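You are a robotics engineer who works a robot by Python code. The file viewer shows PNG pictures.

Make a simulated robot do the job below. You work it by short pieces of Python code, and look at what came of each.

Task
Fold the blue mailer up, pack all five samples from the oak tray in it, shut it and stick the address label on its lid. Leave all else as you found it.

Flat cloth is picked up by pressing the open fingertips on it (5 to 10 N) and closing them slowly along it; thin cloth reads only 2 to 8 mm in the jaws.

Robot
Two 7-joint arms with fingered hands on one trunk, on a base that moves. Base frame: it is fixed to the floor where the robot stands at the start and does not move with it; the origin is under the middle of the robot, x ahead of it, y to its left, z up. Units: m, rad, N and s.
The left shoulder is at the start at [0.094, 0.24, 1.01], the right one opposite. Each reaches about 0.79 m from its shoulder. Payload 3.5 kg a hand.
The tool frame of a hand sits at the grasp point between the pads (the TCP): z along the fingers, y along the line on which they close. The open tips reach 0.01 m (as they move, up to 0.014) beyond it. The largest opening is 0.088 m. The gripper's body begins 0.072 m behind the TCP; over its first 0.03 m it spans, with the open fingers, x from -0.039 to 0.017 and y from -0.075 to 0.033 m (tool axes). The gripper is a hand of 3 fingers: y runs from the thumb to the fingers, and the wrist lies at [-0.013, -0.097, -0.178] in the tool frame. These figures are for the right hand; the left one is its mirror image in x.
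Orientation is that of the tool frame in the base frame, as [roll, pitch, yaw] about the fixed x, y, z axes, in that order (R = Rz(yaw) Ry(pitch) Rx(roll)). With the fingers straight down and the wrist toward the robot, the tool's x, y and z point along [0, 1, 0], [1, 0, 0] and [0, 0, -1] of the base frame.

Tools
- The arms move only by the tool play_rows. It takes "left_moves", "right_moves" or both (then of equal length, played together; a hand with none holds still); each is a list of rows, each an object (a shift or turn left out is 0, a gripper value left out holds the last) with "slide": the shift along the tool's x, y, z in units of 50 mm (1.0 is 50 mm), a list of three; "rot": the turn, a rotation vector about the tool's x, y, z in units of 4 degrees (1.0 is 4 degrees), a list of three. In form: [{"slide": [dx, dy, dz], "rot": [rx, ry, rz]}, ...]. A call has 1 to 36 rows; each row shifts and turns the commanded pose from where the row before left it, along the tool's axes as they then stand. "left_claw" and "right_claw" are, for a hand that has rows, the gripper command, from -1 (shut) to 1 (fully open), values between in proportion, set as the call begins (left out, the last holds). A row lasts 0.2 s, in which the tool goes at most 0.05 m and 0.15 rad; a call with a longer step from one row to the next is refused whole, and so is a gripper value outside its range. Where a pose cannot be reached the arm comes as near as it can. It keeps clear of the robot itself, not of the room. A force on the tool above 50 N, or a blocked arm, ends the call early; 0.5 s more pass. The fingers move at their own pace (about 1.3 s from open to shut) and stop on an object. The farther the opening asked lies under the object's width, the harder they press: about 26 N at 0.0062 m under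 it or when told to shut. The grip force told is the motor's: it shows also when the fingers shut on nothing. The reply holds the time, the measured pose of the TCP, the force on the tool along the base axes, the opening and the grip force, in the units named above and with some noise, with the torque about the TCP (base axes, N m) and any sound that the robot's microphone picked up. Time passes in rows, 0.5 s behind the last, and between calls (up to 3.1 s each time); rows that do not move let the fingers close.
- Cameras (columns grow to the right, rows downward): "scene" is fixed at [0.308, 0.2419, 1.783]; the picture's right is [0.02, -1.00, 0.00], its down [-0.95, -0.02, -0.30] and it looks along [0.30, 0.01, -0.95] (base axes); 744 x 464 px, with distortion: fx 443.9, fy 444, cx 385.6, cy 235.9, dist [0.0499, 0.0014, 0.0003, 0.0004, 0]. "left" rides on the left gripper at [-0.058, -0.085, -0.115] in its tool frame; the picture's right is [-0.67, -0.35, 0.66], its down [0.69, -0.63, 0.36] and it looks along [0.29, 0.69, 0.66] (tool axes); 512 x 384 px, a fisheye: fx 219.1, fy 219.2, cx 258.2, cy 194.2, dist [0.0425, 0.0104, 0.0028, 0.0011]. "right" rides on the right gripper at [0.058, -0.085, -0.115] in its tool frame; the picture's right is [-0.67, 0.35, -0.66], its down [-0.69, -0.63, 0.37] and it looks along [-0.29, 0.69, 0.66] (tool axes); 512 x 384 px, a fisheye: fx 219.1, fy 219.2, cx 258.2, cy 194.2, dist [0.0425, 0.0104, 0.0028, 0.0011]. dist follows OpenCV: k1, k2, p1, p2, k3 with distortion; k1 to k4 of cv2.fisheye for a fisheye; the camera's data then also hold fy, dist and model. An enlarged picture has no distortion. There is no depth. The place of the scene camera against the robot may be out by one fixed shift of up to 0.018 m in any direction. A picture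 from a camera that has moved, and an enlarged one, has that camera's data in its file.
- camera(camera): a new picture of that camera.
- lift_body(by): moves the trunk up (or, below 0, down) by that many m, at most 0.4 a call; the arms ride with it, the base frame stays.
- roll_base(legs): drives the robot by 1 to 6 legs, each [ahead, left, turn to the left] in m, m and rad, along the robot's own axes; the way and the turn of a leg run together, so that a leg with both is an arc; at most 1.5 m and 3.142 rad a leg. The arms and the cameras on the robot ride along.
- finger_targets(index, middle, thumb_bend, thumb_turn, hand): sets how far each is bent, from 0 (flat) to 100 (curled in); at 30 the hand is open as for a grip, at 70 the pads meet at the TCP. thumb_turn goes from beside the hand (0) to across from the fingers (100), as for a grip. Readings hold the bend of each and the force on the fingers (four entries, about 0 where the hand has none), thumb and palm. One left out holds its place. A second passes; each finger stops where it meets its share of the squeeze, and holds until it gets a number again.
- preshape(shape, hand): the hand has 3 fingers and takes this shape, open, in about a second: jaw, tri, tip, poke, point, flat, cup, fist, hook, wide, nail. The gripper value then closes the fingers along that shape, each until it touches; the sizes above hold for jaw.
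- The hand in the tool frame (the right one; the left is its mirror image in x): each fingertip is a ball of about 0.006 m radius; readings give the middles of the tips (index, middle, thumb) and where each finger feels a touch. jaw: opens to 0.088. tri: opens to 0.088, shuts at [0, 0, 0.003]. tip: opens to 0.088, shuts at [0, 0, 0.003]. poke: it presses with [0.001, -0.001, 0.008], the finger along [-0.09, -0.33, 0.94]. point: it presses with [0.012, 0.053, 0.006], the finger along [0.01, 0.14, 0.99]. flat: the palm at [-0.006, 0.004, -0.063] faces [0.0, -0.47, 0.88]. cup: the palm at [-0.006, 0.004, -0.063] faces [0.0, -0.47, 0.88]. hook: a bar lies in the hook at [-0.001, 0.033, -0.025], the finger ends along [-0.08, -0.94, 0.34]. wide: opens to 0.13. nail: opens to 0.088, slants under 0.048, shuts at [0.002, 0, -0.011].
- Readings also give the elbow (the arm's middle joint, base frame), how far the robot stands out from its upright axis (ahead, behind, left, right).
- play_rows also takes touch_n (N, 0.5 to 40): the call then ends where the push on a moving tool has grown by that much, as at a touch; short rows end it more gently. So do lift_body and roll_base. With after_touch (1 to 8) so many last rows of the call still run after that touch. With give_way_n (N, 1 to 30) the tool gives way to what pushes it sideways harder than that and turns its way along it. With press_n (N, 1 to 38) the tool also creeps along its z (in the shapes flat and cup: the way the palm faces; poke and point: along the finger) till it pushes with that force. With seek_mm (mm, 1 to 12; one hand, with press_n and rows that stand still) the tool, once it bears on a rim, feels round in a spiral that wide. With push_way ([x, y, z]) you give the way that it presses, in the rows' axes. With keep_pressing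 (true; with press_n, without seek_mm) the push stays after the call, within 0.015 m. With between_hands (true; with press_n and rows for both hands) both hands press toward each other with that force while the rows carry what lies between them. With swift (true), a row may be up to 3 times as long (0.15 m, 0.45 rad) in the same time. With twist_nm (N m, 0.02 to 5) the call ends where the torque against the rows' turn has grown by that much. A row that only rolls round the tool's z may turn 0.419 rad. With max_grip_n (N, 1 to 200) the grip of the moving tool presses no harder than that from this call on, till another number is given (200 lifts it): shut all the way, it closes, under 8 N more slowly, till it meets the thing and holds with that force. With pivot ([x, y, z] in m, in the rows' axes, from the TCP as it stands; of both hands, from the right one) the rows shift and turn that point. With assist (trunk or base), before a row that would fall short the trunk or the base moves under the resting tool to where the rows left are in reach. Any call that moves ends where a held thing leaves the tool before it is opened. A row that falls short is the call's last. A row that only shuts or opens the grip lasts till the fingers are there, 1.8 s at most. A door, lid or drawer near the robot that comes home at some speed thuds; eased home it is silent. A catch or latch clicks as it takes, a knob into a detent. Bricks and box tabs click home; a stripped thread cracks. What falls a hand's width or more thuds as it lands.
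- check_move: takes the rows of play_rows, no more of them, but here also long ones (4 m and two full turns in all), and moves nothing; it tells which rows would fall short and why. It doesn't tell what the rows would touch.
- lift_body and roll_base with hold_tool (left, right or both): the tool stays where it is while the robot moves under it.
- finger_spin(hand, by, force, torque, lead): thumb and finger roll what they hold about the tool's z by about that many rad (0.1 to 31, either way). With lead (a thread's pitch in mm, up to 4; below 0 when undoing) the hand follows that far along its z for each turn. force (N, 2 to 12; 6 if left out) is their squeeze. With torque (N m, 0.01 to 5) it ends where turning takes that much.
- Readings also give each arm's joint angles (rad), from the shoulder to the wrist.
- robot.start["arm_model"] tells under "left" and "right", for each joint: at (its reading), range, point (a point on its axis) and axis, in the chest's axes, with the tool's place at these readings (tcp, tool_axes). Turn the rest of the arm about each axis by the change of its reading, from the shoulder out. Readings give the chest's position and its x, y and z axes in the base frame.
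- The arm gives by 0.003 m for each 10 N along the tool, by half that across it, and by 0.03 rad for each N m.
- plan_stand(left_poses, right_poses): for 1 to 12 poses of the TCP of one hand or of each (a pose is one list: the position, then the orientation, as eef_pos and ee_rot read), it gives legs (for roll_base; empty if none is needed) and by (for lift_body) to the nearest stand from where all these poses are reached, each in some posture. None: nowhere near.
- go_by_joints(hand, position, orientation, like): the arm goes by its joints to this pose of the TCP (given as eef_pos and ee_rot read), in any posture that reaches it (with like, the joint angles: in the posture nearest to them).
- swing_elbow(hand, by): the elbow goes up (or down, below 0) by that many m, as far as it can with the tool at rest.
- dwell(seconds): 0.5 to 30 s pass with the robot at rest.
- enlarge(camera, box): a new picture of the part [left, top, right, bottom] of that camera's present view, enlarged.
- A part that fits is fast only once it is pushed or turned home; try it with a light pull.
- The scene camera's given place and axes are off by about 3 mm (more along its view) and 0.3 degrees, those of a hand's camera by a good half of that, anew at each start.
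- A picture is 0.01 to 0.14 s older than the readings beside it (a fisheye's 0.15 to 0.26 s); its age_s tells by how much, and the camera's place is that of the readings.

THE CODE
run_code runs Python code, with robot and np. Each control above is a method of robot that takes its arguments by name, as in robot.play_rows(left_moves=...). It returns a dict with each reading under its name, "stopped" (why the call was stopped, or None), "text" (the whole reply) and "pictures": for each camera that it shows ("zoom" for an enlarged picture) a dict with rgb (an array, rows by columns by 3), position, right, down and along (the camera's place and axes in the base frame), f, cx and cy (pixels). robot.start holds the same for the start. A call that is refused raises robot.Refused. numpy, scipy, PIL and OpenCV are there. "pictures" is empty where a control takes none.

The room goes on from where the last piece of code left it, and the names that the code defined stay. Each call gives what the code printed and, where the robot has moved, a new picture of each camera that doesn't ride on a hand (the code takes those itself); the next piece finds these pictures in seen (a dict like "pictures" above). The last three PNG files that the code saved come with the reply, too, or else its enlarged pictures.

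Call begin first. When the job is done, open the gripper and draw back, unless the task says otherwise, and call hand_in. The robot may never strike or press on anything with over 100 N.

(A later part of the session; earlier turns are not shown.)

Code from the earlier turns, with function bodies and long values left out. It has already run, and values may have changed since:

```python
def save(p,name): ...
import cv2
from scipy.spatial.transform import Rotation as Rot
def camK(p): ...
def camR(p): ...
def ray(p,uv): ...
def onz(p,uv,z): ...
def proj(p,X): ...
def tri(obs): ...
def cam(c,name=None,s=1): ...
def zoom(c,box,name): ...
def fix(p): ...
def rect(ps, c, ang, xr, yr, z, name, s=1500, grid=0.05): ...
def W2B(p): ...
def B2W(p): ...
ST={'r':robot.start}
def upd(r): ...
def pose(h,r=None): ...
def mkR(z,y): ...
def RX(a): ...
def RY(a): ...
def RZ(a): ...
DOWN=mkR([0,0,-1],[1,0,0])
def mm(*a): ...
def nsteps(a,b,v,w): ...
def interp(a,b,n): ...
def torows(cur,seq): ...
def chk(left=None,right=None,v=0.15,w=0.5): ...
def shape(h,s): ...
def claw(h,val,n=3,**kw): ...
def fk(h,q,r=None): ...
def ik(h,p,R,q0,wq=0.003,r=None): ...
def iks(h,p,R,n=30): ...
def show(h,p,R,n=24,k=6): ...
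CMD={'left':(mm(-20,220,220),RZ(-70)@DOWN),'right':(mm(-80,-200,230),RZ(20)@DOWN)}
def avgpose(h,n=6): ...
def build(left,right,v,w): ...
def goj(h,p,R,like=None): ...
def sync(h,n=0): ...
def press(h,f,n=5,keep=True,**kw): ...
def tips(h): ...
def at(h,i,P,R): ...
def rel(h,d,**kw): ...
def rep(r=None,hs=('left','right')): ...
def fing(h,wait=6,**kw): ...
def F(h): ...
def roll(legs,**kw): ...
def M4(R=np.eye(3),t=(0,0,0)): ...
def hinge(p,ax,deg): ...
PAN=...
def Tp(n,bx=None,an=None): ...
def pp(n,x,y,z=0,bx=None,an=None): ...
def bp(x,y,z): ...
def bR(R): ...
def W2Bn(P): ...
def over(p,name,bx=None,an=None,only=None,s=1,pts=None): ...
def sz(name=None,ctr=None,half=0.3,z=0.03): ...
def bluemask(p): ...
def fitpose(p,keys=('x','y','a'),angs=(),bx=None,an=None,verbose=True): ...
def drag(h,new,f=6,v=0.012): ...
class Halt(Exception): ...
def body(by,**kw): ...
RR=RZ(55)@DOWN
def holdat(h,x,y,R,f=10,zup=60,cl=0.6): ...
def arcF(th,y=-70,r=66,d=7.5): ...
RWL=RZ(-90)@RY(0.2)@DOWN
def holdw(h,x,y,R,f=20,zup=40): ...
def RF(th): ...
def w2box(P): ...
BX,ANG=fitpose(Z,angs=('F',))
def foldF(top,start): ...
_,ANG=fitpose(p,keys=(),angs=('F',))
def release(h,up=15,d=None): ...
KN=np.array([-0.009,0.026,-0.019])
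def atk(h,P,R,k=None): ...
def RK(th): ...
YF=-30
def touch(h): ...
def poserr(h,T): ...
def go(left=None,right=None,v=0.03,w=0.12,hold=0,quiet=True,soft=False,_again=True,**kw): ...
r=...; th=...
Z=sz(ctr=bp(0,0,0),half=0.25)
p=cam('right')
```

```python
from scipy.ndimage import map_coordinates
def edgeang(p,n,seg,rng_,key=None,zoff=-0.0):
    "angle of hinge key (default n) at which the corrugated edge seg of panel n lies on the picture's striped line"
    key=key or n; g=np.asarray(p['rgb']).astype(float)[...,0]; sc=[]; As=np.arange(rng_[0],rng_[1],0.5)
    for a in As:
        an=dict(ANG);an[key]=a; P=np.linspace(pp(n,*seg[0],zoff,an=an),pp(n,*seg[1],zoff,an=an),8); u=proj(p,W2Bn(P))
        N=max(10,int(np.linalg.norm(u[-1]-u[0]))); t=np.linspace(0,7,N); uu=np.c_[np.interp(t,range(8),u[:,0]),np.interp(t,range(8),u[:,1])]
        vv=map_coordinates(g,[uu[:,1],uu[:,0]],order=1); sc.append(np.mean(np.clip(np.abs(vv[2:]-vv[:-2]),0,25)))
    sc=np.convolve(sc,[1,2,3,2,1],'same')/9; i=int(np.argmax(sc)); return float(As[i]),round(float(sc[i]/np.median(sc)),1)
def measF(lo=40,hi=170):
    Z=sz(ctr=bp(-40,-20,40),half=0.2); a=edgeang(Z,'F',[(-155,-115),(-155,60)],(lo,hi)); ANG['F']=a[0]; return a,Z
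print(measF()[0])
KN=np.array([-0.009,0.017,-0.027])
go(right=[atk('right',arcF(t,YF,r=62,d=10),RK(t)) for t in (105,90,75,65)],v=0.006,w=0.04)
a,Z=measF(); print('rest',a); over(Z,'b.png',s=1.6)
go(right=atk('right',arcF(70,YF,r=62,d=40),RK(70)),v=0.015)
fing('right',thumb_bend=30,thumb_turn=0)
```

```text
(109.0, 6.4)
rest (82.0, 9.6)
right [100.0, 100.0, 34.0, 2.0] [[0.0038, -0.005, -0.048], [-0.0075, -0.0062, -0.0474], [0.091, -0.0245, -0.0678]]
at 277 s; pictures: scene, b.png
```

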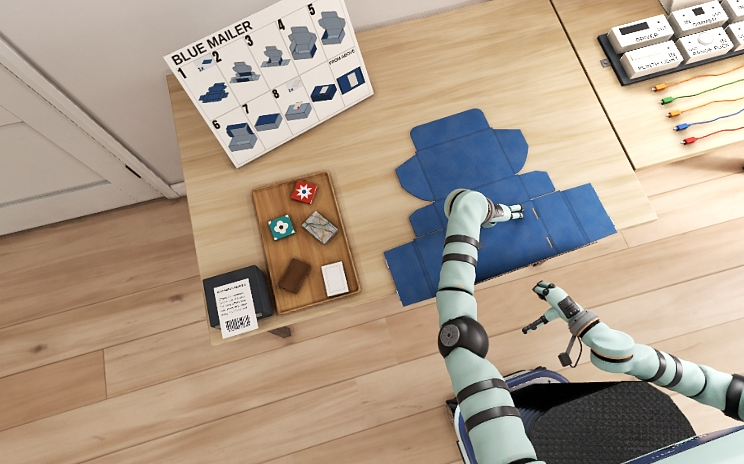

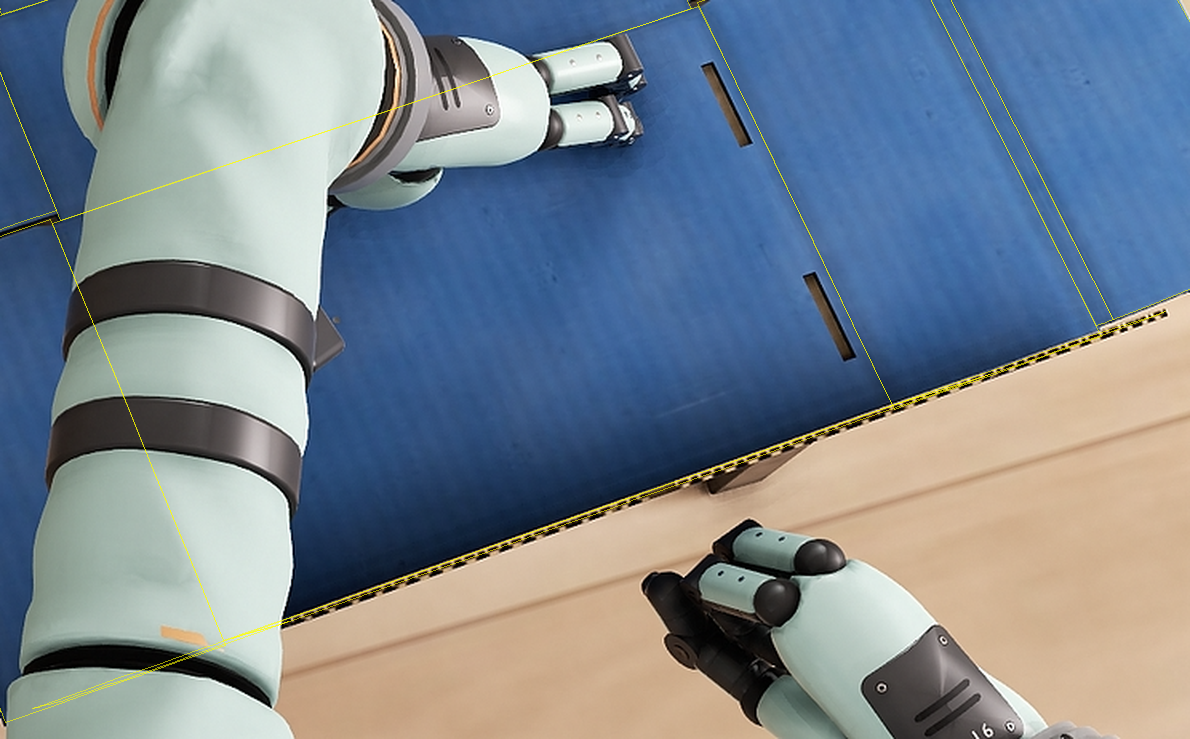

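```python
def pushF(top):
    go(right=[atk('right',arcF(t,YF,r=62,d=10),RK(t)) for t in np.linspace(75,top,5)],v=0.005,w=0.04,hold=2); print(ST['r']['right_finger forces'],touch('right'))
    a,Z=measF(); print('top',a)
    go(right=[atk('right',arcF(t,YF,r=62,d=10),RK(t)) for t in np.linspace(top-10,75,4)],v=0.006,w=0.04)
    a,Z=measF(); print('rest',a); return Z
Z=pushF(117); over(Z,'b.png',s=1.6)
```

```text
[0.0, 2.9, 0.0, 0.0, 0.0, 0.1] [-, [-0.009, 0.0216, -0.0208], -]
top (116.0, 6.5)
rest (84.5, 9.4)
at 284 s; pictures: scene, b.png
```

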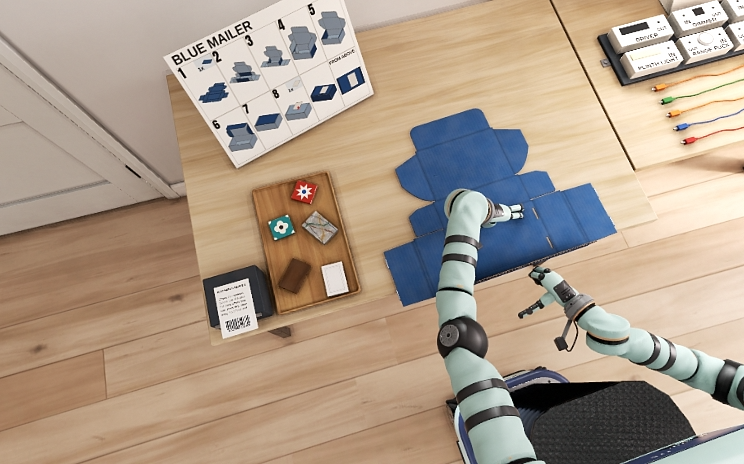

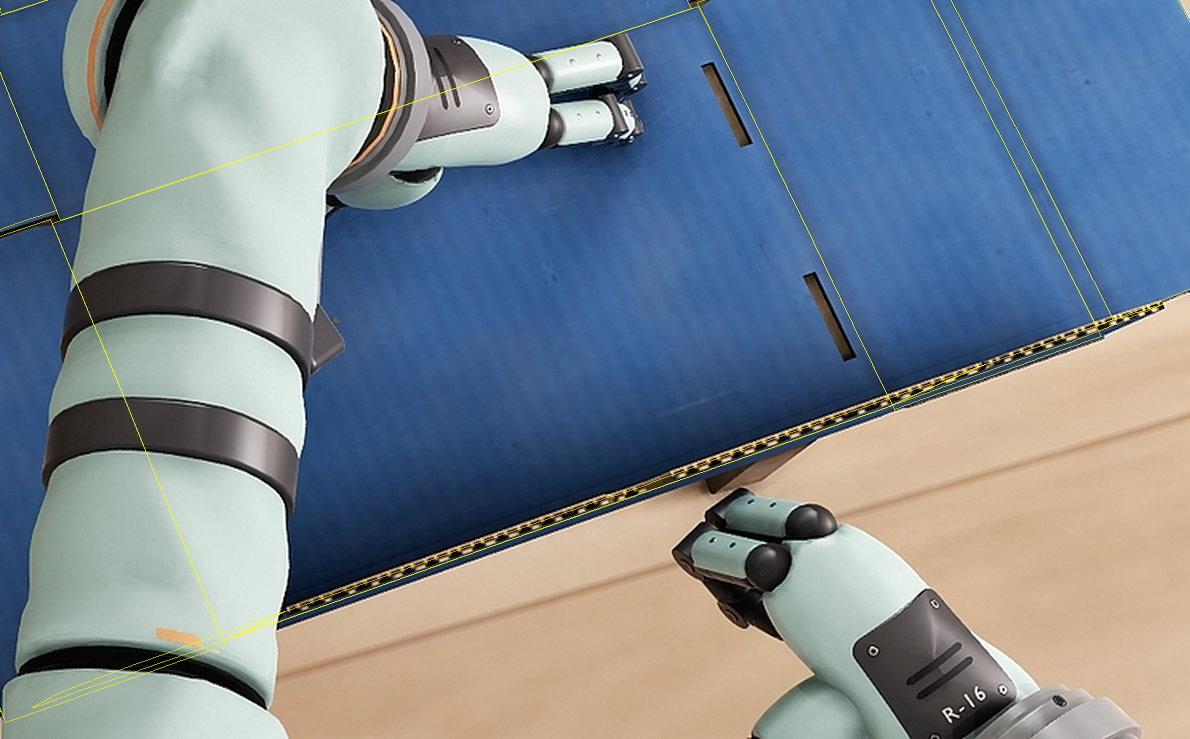

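```python
Z=pushF(124); over(Z,'b.png',s=1.6)
```

```text
[0.0, 3.2, 0.0, 0.0, 0.1, 0.1] [-, [-0.0094, 0.021, -0.0195], -]
top (123.0, 5.7)
rest (89.0, 9.0)
at 290 s; pictures: scene, b.png
```

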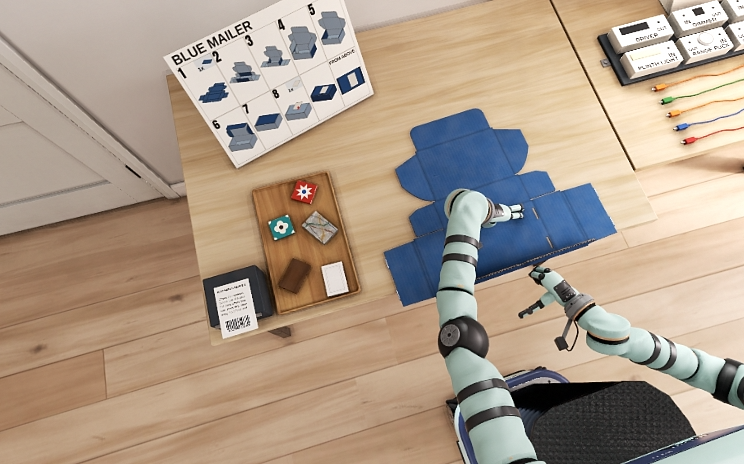

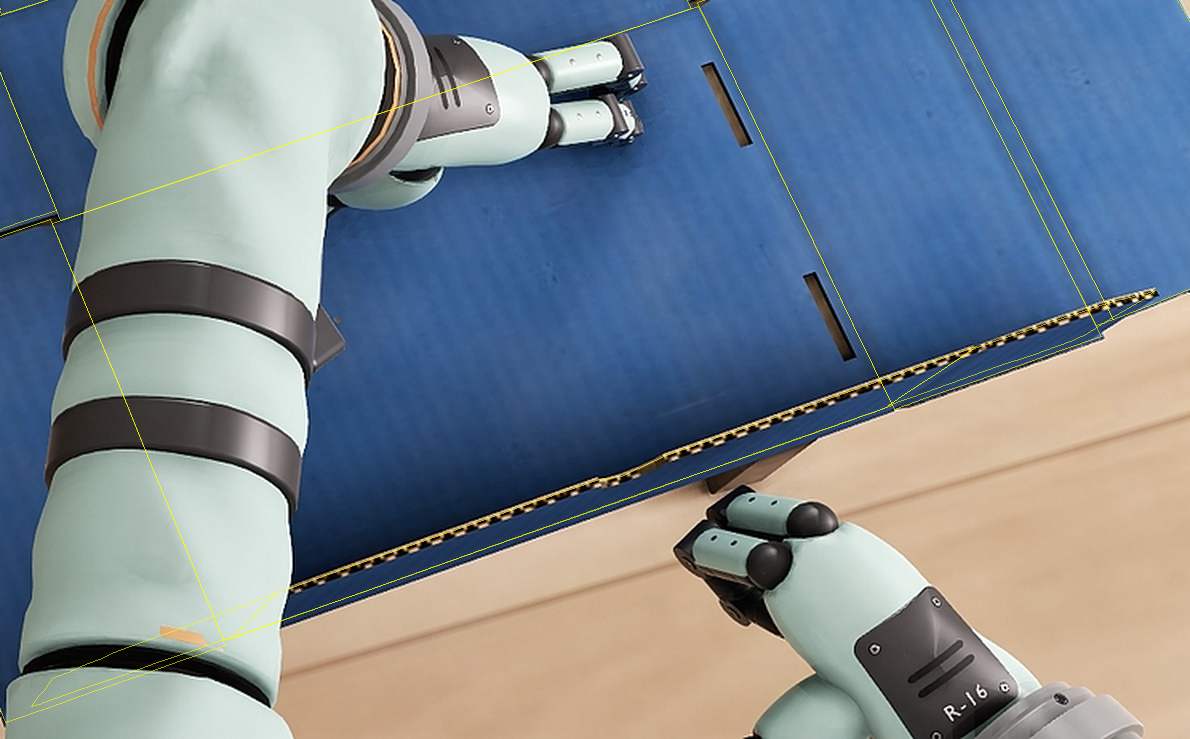

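```python
go(right=(CMD['right'][0]+mm(-20,-20,0),None))
release('left',30)
go(left=(bp(40,120,150),RZ(-70)@DOWN),right=[(bp(-130,-200,140),RZ(30)@RY(-15)@DOWN)])
roll([[0.07,0,0]])
shape('right','jaw')
go(right=(bp(96,-240,90),RR),right_claw=-0.9)
go(right=(bp(96,-240,16),RR),hold=3)
go(right=(CMD['right'][0]+mm(0,0,-14),None),v=0.002,touch_n=2); print(CMD['right'][0])
go(right=(CMD['right'][0]+mm(-12-24,0,0),None),v=0.005,quiet=False)
go(right=[(CMD['right'][0]+mm(6,0,10),None),(CMD['right'][0]+mm(0,-40,120),None)])
BX['a']=-2.5;BX['x']=-0.137;Z=sz(ctr=bp(60,0,0),half=0.45); BX,_=fitpose(Z); over(Z,'a.png',s=1.6)
```

```text
None [0.1614, -0.2091, 0.352] [-587.   -0.  357.]
[-0.0325 -0.2421  0.0108]
t 303.8 
 r p=[ -68.4 -242.2   11.5] z=[-0. -0. -1.] y=[ 0.58  0.82 -0.  ] F=[-0.1  0.   1.1] w=0.0040 gf=0.0 ff=[0.0, 0.1, 0.0, 0.1, 1.9, 0.0]
  right_touch: [-, -, [0.0023, -0.0117, 0.0099]]
{'x': -137.4, 'y': 0.6, 'a': -2.3} {'F': 89.0}
at 305 s; pictures: scene, a.png
```

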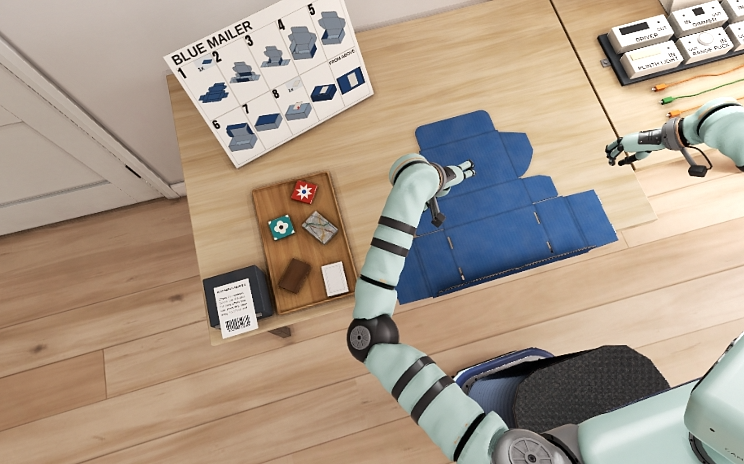

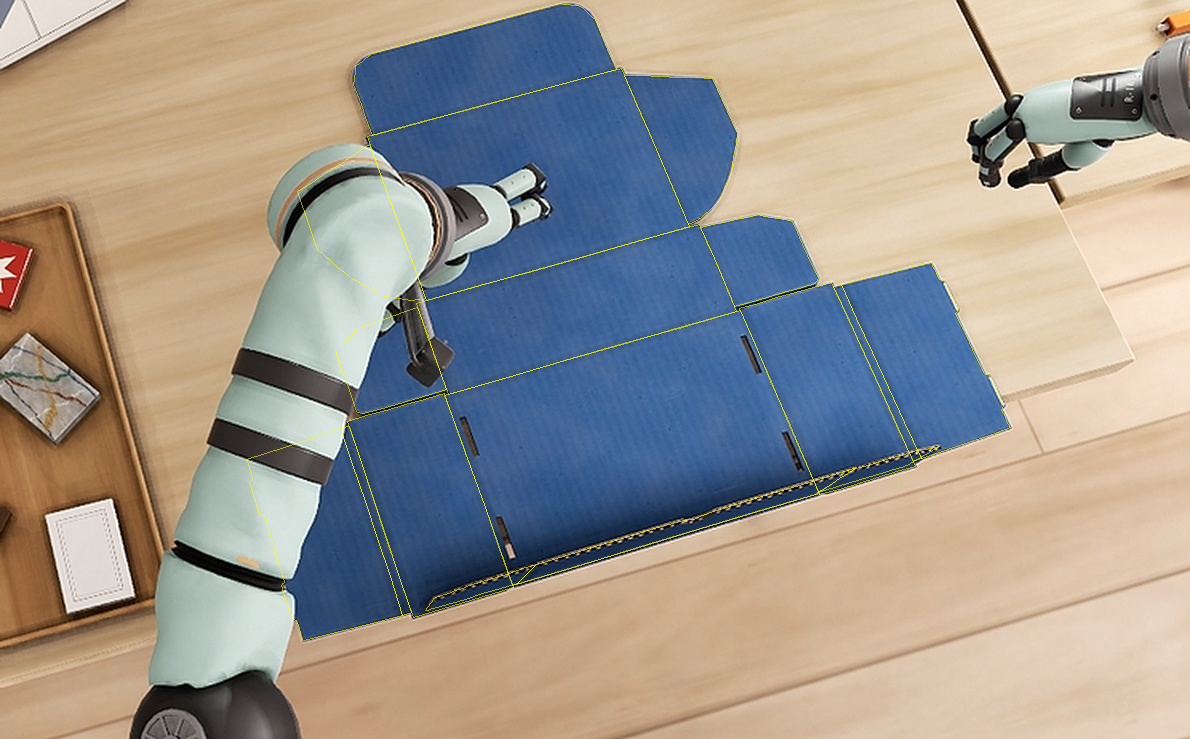

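```python
def caps(h,T,tipsT=None,elbow=None):
    p,R=T; sx=1 if h=='right' else -1
    f=lambda x,y,z:p+R@np.array([sx*x,y,z])
    W_=f(-0.013,-0.097,-0.178)
    C=[('wrist',W_,f(-0.012,-0.055,-0.122),0.042),('palm',f(-0.008,-0.045,-0.108),f(-0.003,0.012,-0.066),0.022),
       ('cam',f(0.058,-0.085,-0.115),f(0.062,-0.093,-0.124),0.02),('bracket',f(0.058,-0.09,-0.122),f(0.015,-0.07,-0.13),0.012),
       ('thenar',f(0.003,-0.028,-0.085),f(0.002,-0.036,-0.06),0.017)]
    if tipsT is not None:
        t=[p+R@np.array(x) for x in tipsT]
        C+=[('index',f(0.006,0.02,-0.06),t[0],0.008),('middle',f(-0.012,0.02,-0.06),t[1],0.008),('thumb',f(0,-0.04,-0.05),t[2],0.009)]
    if elbow is not None: C.append(('forearm',W_,np.array(elbow),0.045))
    return C
def panpts(n,bx=None,an=None,step=8):
    from matplotlib.path import Path
    P=np.array(PAN[n][3],float); return P
def _samples(n,step=10):
    P=np.array(PAN[n][3],float); Q=[]
    for i in range(len(P)):
        a,b=P[i],P[(i+1)%len(P)]; Q+=list(np.linspace(a,b,int(np.linalg.norm(b-a)/4)+2))
    for x in np.arange(P[:,0].min(),P[:,0].max(),step):
        for y in np.arange(P[:,1].min(),P[:,1].max(),step):
            if cv2.pointPolygonTest(P.astype(np.float32),(float(x),float(y)),False)>0: Q.append((x,y))
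    Q=np.array(Q)/1000; return np.c_[Q,np.zeros(len(Q))]
SMP={n:_samples(n) for n in PAN}
def segd(X,a,b):
    d=b-a; t=np.clip((X-a)@d/(d@d+1e-12),0,1); return np.linalg.norm(X-a-t[:,None]*d,axis=1)
def clear(h,T,bx=None,an=None,tipsT=None,elbow=None,lim=0.02,table=True):
    out=[]; C=caps(h,T,tipsT,elbow)
    for n in PAN:
        M=Tp(n,bx,an); X=SMP[n]@M[:3,:3].T+M[:3,3]
        for nm,a,b,r in C:
            d=segd(X,a,b).min()-r
            if d<lim: out.append((round(d*1000),nm,n))
    if table:
        for nm,a,b,r in C:
            for q in (a,b):
                if q[0]+r>-0.184+0.0523*q[1] and q[2]-r<lim*0.5: out.append((round((q[2]-r)*1000),nm,'TABLE'))
    return sorted(set(out))[:8]
def clear2(TL,TR,tl=None,tr=None,el=None,er=None,lim=0.03):
    out=[]
    for n1,a,b,r in caps('left',TL,tl,el):
        X=np.linspace(a,b,12)
        for n2,c_,d_,r2 in caps('right',TR,tr,er):
            d=segd(X,c_,d_).min()-r-r2
            if d<lim: out.append((round(d*1000),n1,n2))
    return sorted(out)[:5]
def elb(h): return B2W(ST['r'][h+'_elbow'])
def tT(h): return ST['r'][h+'_fingertips']
def lifted(phi):
    b=dict(BX); t=np.radians(phi); o=bp(77-77*np.cos(t),0,2+77*np.sin(t)); b.update(x=o[0],y=o[1],z=o[2],pitch=phi); an=dict(ANG); an['B']=phi; return b,an
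chk(left=[(bp(116,30,60),bR(RWL)),(bp(116,30,-8),bR(RWL))])
```

```text
every row is in reach
left fingertips at the last pose, as now bent (base frame): [[0.742, -0.045, 0.724], [0.756, -0.042, 0.723], [0.704, 0.091, 0.726]]
at 305 s; pictures: scene
```

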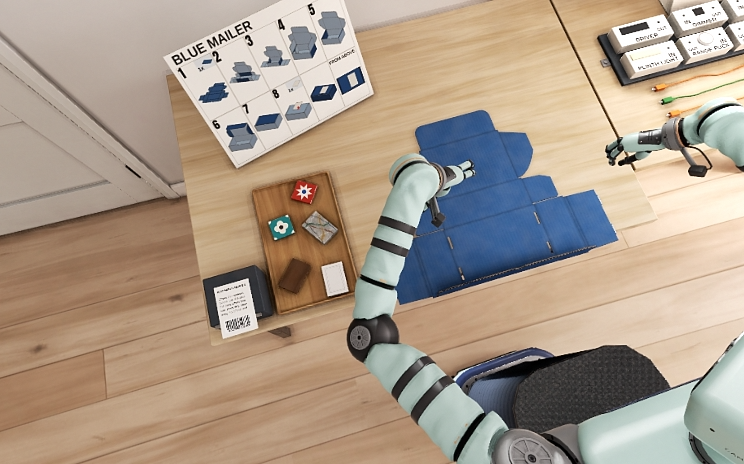

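```python
go(left=(bp(114,30,60),bR(RWL))); print(elb('left'))
r=upd(robot.swing_elbow(hand='left',by=0.12)); print(r['stopped'],elb('left'),r['left_joint angles'])
holdw('left',114,30,RWL,zup=20); print(elb('left'))
for phi in (30,40,45,50,55,60):
    b,an=lifted(phi); print(phi,clear('left',pose('left'),b,an,None,elb('left'),table=False))
r=shape('right','fist'); fing('right',thumb_bend=30,thumb_turn=0)
def baseP(phi,y=-50,x=-66,d=12):
    t=np.radians(phi); r_=77-x; return bp(77-r_*np.cos(t)-d*np.sin(t),y,2+r_*np.sin(t)-d*np.cos(t))
def RB(phi): return bR(RZ(35)@RY(np.interp(phi,[0,50],[-72,-50]))@DOWN)
appB=[atk('right',bp(-60,-230,130),bR(RZ(45)@RY(-30)@DOWN)),atk('right',bp(-115,-140,60),bR(RZ(45)@RY(-55)@DOWN)),atk('right',bp(-115,-80,-28),RB(0)),atk('right',baseP(-7),RB(0))]
chk(right=appB+[atk('right',baseP(t),RB(t)) for t in range(0,56,10)])
```

```text
[-0.254   0.2667  0.2362]
None [-0.2273  0.2761  0.3461] [1.709, 0.578, -1.74, 0.976, 2.78, -1.0, -1.019]
t 313.1 
 l p=[-21.2  27.5  -4.9] z=[ 0.01 -0.02 -1.  ] y=[-0.04 -1.    0.01] F=[-2.8  4.4 20.7] w=0.1292 gf=0.2 ff=[0.5, 13.2, 0.0, 0.0, 7.3, 0.1]
  left_touch: [[-0.005, 0.0707, -0.0067], [0.0074, 0.0756, -0.0069], [-0.0004, -0.0709, -0.0088]]
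[-0.2378  0.261   0.2718]
30 []
40 [(17, 'forearm', 'FeL')]
45 [(5, 'forearm', 'FeL')]
50 [(-5, 'forearm', 'FeL'), (14, 'forearm', 'F')]
55 [(-14, 'forearm', 'FeL'), (4, 'forearm', 'F')]
60 [(-22, 'forearm', 'FeL'), (-4, 'forearm', 'F'), (15, 'cam', 'SL'), (15, 'cam', 'base'), (19, 'wrist', 'F'), (20, 'wrist', 'FeL')]
right [100.0, 99.0, 35.0, 4.0] [[0.0049, -0.0054, -0.0493], [-0.008, -0.0067, -0.0467], [0.0907, -0.0241, -0.0672]]
every row is in reach
right fingertips at the last pose, as now bent (base frame): [[0.585, -0.113, 0.82], [0.596, -0.12, 0.818], [0.501, -0.082, 0.817]]
at 321 s; pictures: scene
```

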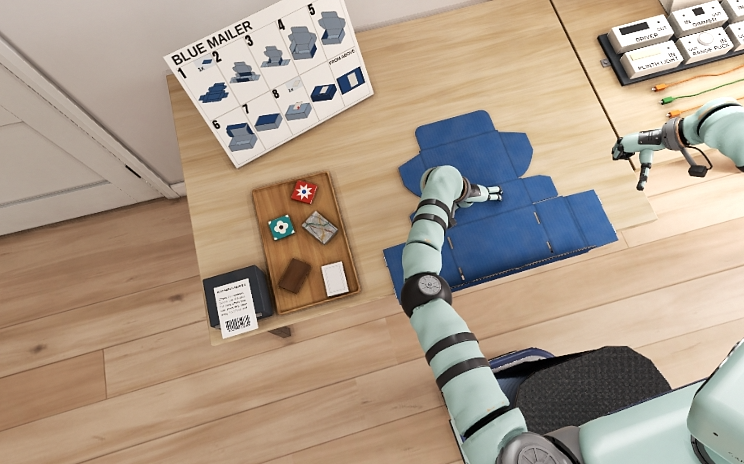

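```python
go(right=appB[:3],v=0.025)
go(right=appB[3],v=0.004,touch_n=3); rep(hs=('right',))
for phi in (0,6,12,20,30,40,47):
    r=go(right=atk('right',baseP(phi),RB(phi)),v=0.006,w=0.04,hold=1); print(phi,r['right_finger forces'],np.round(F('right'),1),touch('right'),np.round(F('left'),1))
    if np.linalg.norm(F('right'))>8: break
b,an=lifted(phi); Z=sz(ctr=bp(40,0,40),half=0.35); over(Z,'b.png',b,an,s=1.6)
p=cam('right'); over(p,'a.png',b,an,s=2,only=['base','F','FeR','FeL'])
```

```text
t 328.3 
 r p=[-190.7  -26.7  -53.6] z=[ 0.8   0.52 -0.31] y=[0.26 0.17 0.95] F=[-0.5 -0.1  0.5] w=0.0744 gf=0.0 ff=[0.0, 0.0, 0.1, 0.1, 0.0, 0.0]
0 [0.1, 0.8, 0.1, 0.0, 0.1, 0.1] [ 0.   0.4 -0.3] [-, [-0.0111, 0.0311, -0.0493], -] [ 0.5 -0.7 19.2]
6 [0.0, 1.4, 0.0, 0.0, 0.1, 0.0] [-1.3  0.3 -0.2] [-, [-0.0106, 0.0302, -0.0458], -] [ 1.4 -1.4 19.2]
12 [0.0, 2.2, 0.1, 0.0, 0.0, 0.0] [-1.1  0.4 -1.6] [-, [-0.0107, 0.0304, -0.0465], -] [ 1.6 -1.  18.6]
20 [0.0, 2.1, 0.1, 0.0, 0.0, 0.0] [-1.3  1.  -1.8] [-, [-0.0122, 0.0285, -0.0428], -] [ 1.1 -0.2 19.7]
30 [0.0, 1.8, 0.0, 0.0, 0.0, 0.1] [-1.1  0.5 -1.9] [-, [-0.012, 0.028, -0.0407], -] [ 0.5 -0.6 18.9]
40 [0.0, 2.1, 0.0, 0.0, 0.0, 0.0] [-1.8  0.7 -1.5] [-, [-0.0122, 0.0269, -0.0397], -] [ 1.8 -0.3 18.8]
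47 [0.1, 2.2, 0.0, 0.1, 0.0, 0.0] [-1.3 -0.4 -1.9] [-, [-0.0113, 0.0281, -0.0379], -] [ 1.2 -0.3 19.9]
at 336 s; pictures: scene, b.png, a.png
```

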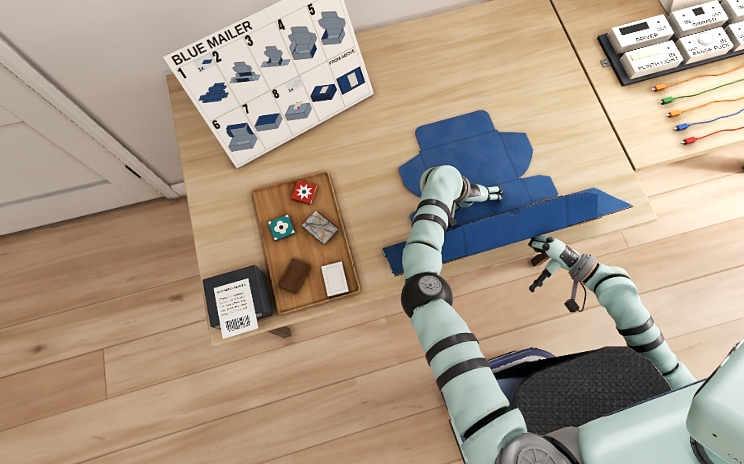

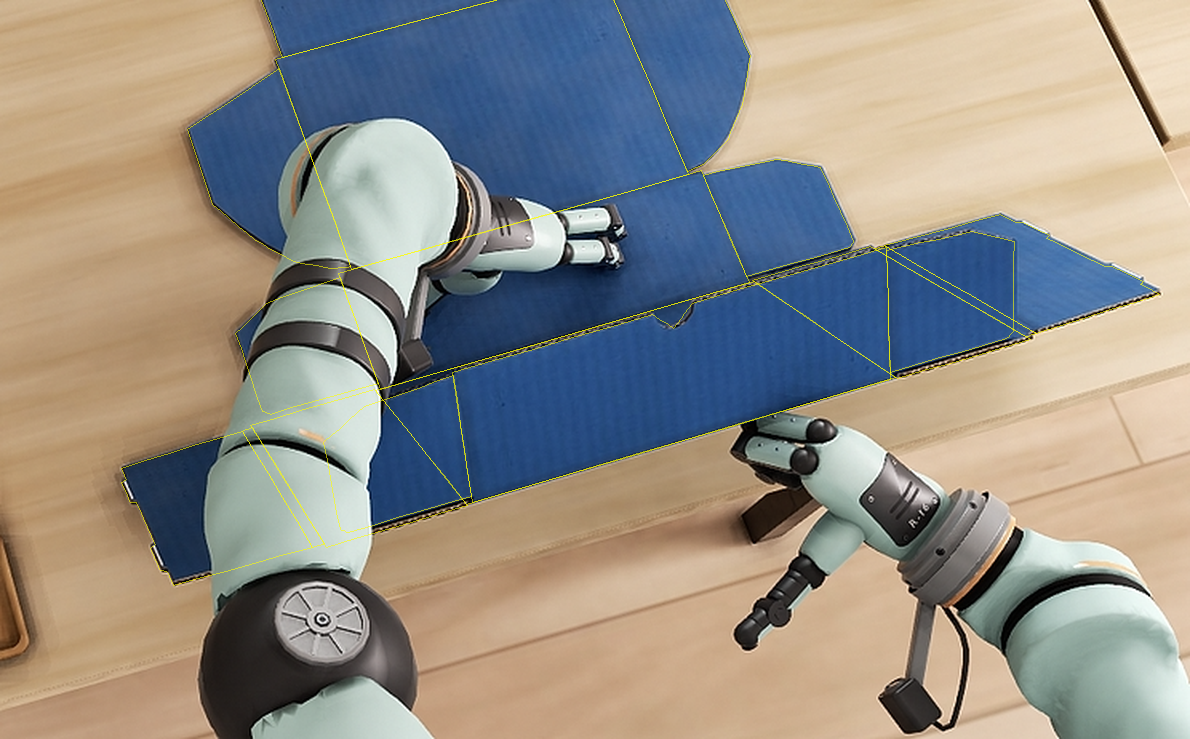

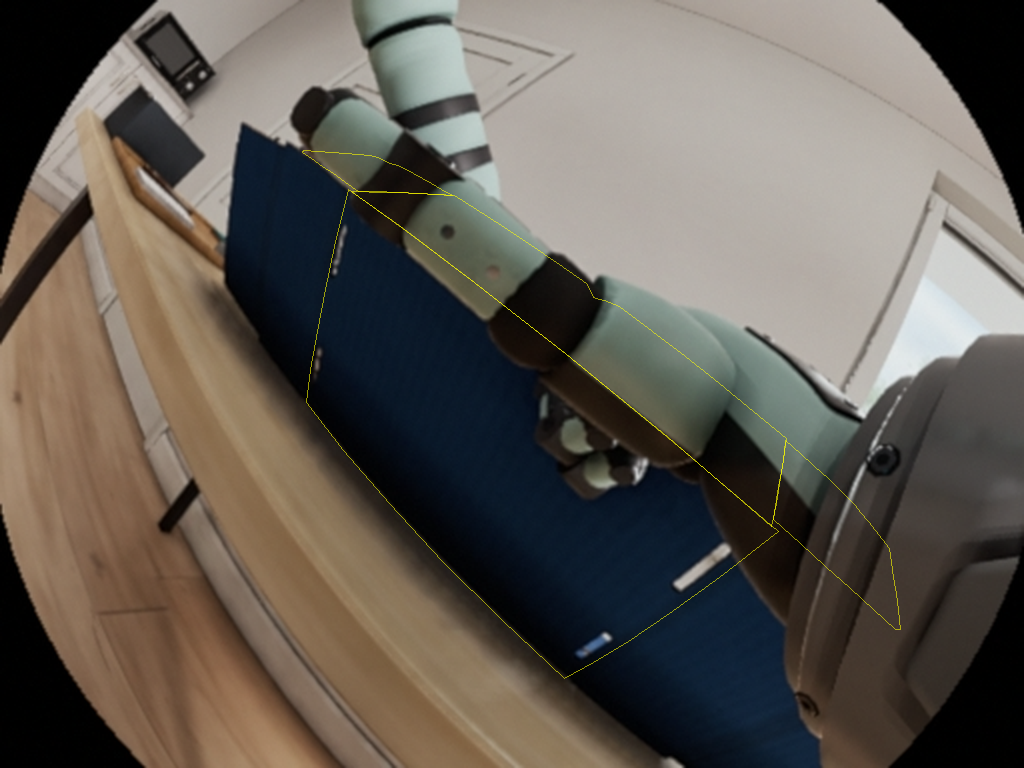

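```python
for phi in (50,53):
    r=go(right=atk('right',baseP(phi),RB(phi)),v=0.004,w=0.04,hold=2); print(phi,r['right_finger forces'],np.round(F('right'),1),touch('right'),np.round(F('left'),1))
    if r['right_finger forces'][1]>2.9: break
for phi in (44,36,30,24,18,12,6):
    r=go(right=atk('right',baseP(phi),RB(phi)),v=0.008,w=0.04,hold=1); print(phi,r['right_finger forces'])
    if r['right_finger forces'][1]<0.15: break
go(right=atk('right',baseP(phi,x=-110,d=20),RB(phi)),v=0.01)
Z=sz(ctr=bp(40,0,40),half=0.35)
b,an=lifted(phi+3); over(Z,'b.png',b,an,s=1.6)
p=cam('right'); over(p,'a.png',b,an,s=2,only=['base','F','FeR','FeL'])
```

```text
50 [0.0, 1.7, 0.0, 0.0, 0.1, 0.0] [-1.2  0.6 -1. ] [-, [-0.0122, 0.0267, -0.0377], -] [ 1.7 -0.2 18.9]
53 [0.1, 1.5, 0.0, 0.1, 0.1, 0.0] [-1.2  0.  -1.4] [-, [-0.0118, 0.0264, -0.0373], -] [-0.  -0.1 20.3]
44 [0.0, 1.5, 0.1, 0.0, 0.1, 0.0]
36 [0.0, 0.8, 0.0, 0.1, 0.1, 0.0]
30 [0.1, 0.8, 0.0, 0.0, 0.1, 0.1]
24 [0.0, 0.1, 0.0, 0.1, 0.1, 0.0]
at 343 s; pictures: scene, b.png, a.png
```

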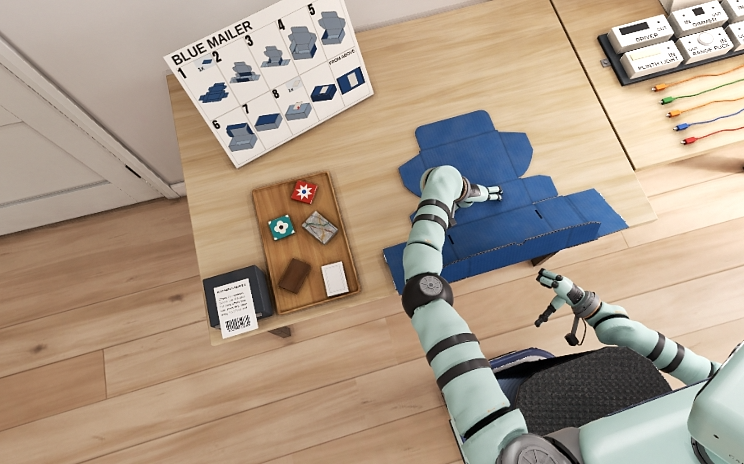

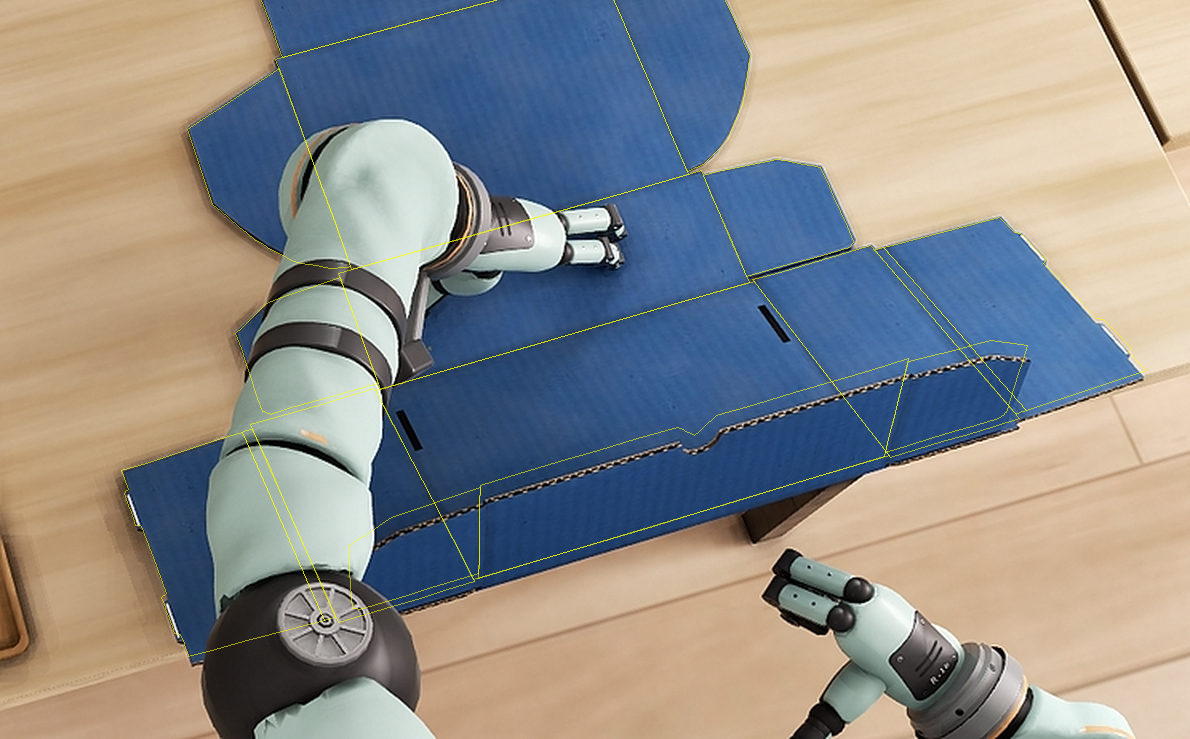

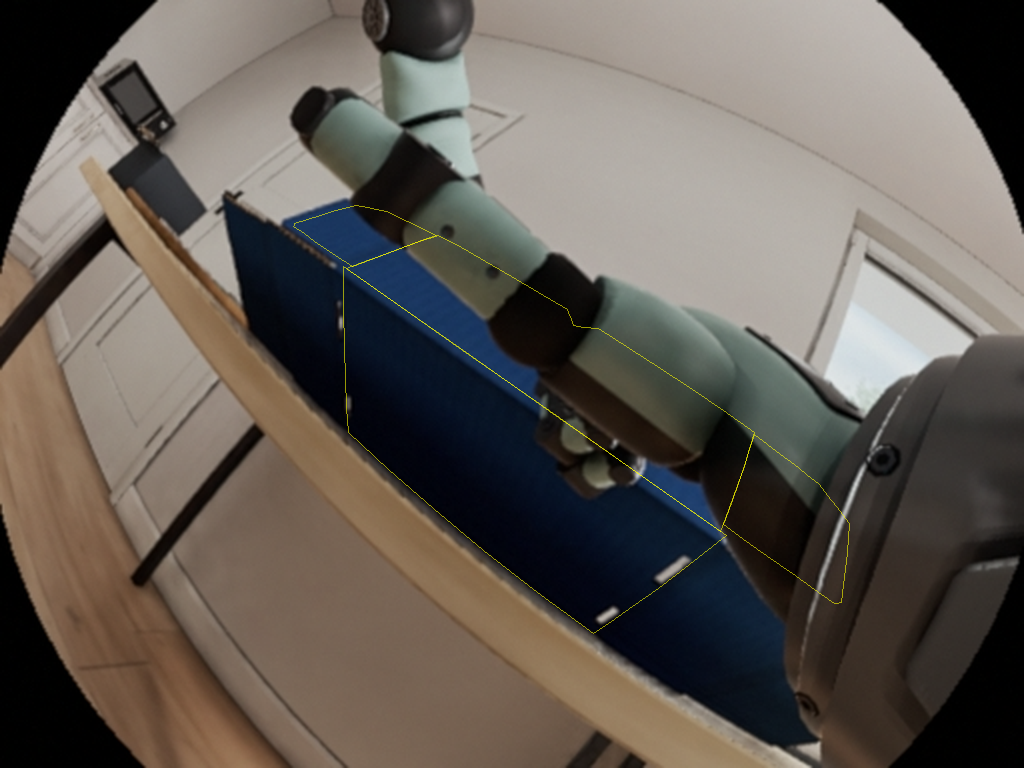

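```python
go(right=(CMD['right'][0]+mm(-20,-30,0),None))
release('left',10)
go(left=(CMD['left'][0]+mm(10,0,55),None),v=0.01)
upd(robot.dwell(seconds=1))
Z=sz(ctr=bp(40,0,40),half=0.4)
b,an=lifted(26); over(Z,'b.png',b,an,s=1.6)
p=cam('right'); over(p,'a.png',b,an,s=2,only=['base','F','FeR','FeL'])
```

```text
at 349 s; pictures: scene, b.png, a.png
```

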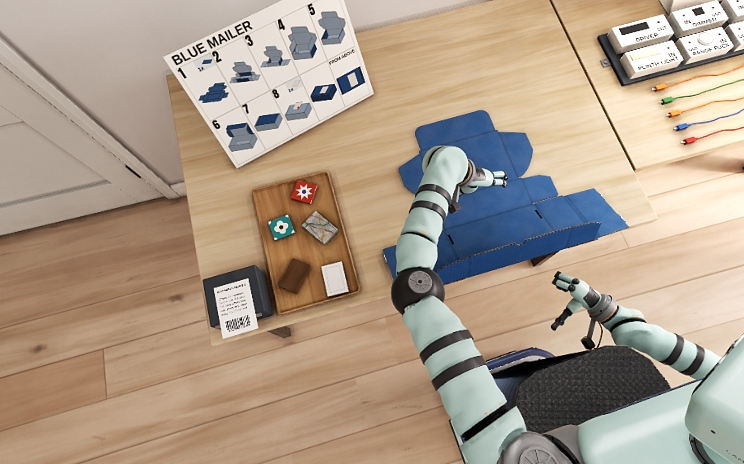

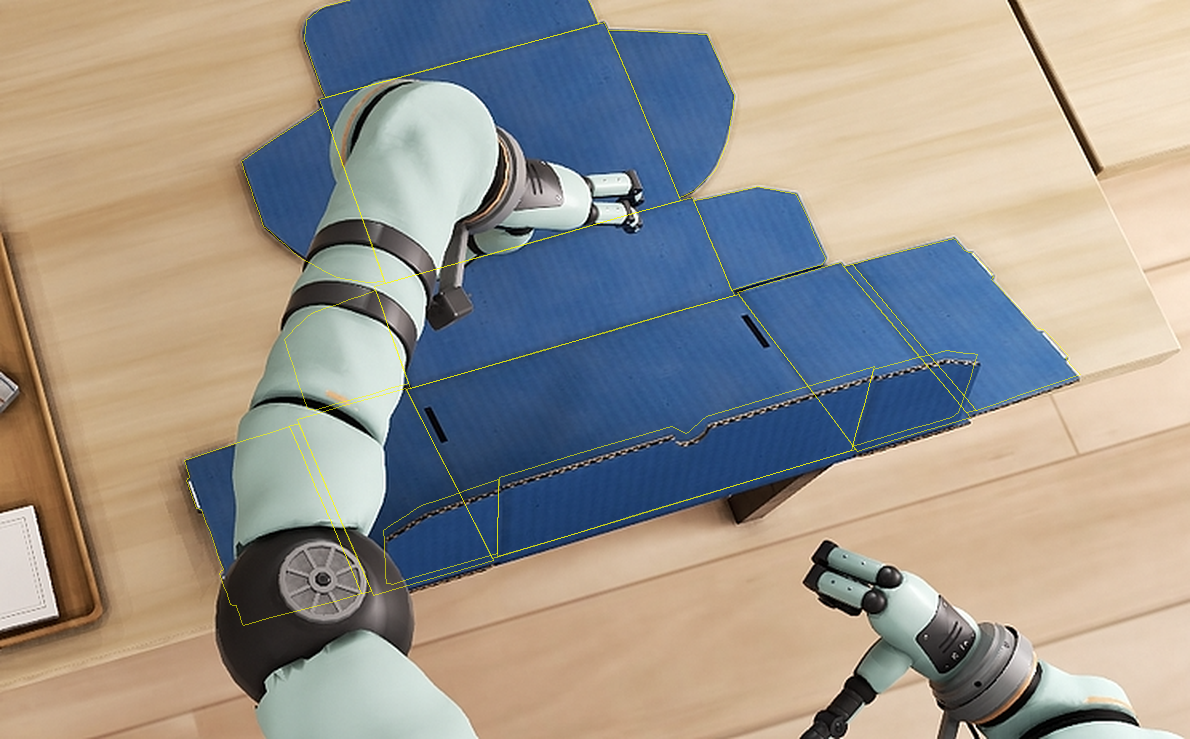

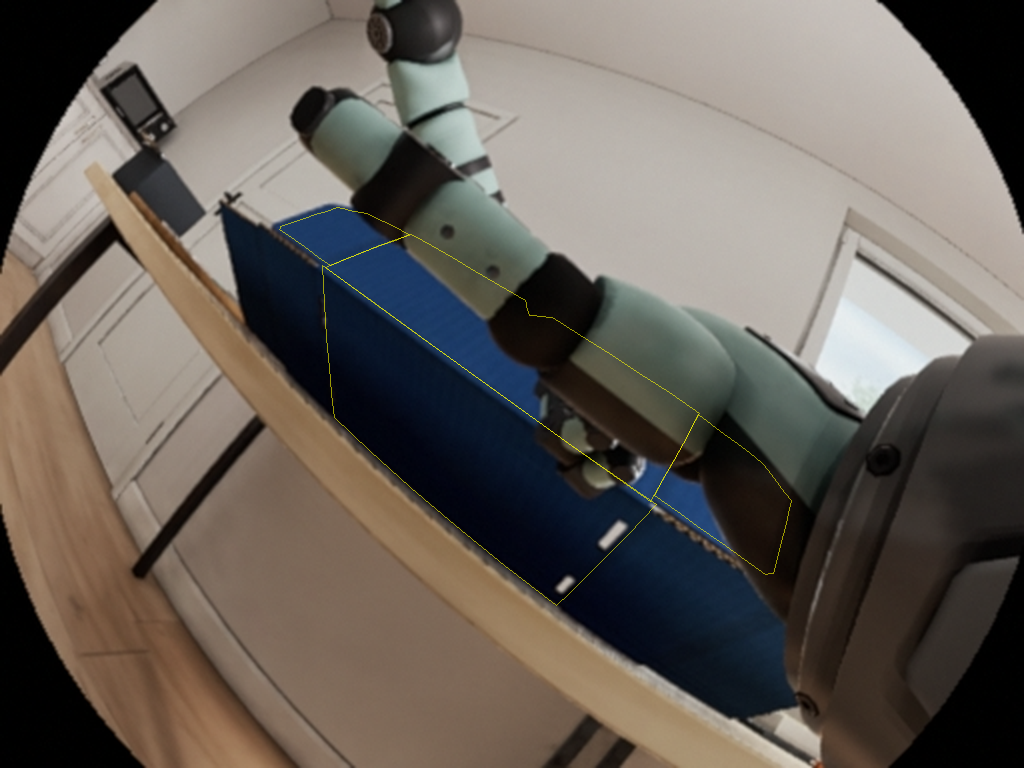

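```python
b,an=lifted(25)
for z in (90,40,25): print(clear('left',(bp(30,142,z),bR(RWL)),b,an,tT('left'),elb('left')+mm(-20,40,0)))
go(left=[(bp(110,142,110),bR(RWL)),(bp(32,142,90),bR(RWL)),(bp(32,142,28),None)],v=0.02)
go(left=(bp(27,142,2),None),v=0.003,quiet=False)
go(left=(bp(27,142,-12),None),v=0.003,touch_n=3)
press('left',22,n=6)
Z=sz(ctr=bp(100,0,40),half=0.42); ANG={'F':89,'B':20}
BX,ANG=fitpose(Z,angs=('B','lid')); over(Z,'b.png',s=1.6)
p=cam('left'); over(p,'a.png',s=2,only=['B','lid','tuck','WR','BeR'])
```

```text
[]
[(16, 'index', 'base'), (18, 'thumb', 'IL'), (18, 'thumb', 'ML')]
[(2, 'index', 'base'), (5, 'thumb', 'IL'), (5, 'thumb', 'ML'), (8, 'middle', 'base'), (9, 'thumb', 'SL')]
t 354.9 
 l p=[-104.5  140.6    3.7] z=[ 0.  0. -1.] y=[-0.04 -1.   -0.  ] F=[-0.6 -0.6 -0.1] w=0.1299 gf=0.0 ff=[0.0, 0.0, 0.1, 0.0, 0.1, 0.0]
t 357.9 
 l p=[-102.9  142.3   -5.5] z=[ 0.01 -0.02 -1.  ] y=[-0.04 -1.    0.02] F=[-0.1  6.2 22.3] w=0.1299 gf=0.1 ff=[0.3, 15.4, 0.1, 0.0, 6.7, 0.1]
  left_touch: [-, [0.0079, 0.0766, -0.0071], [-0.0005, -0.0711, -0.01]]
{'x': -138.2, 'y': -0.3, 'a': -2.2} {'F': 89.0, 'B': 21.2, 'lid': 0.0}
at 358 s; pictures: scene, b.png, a.png
```

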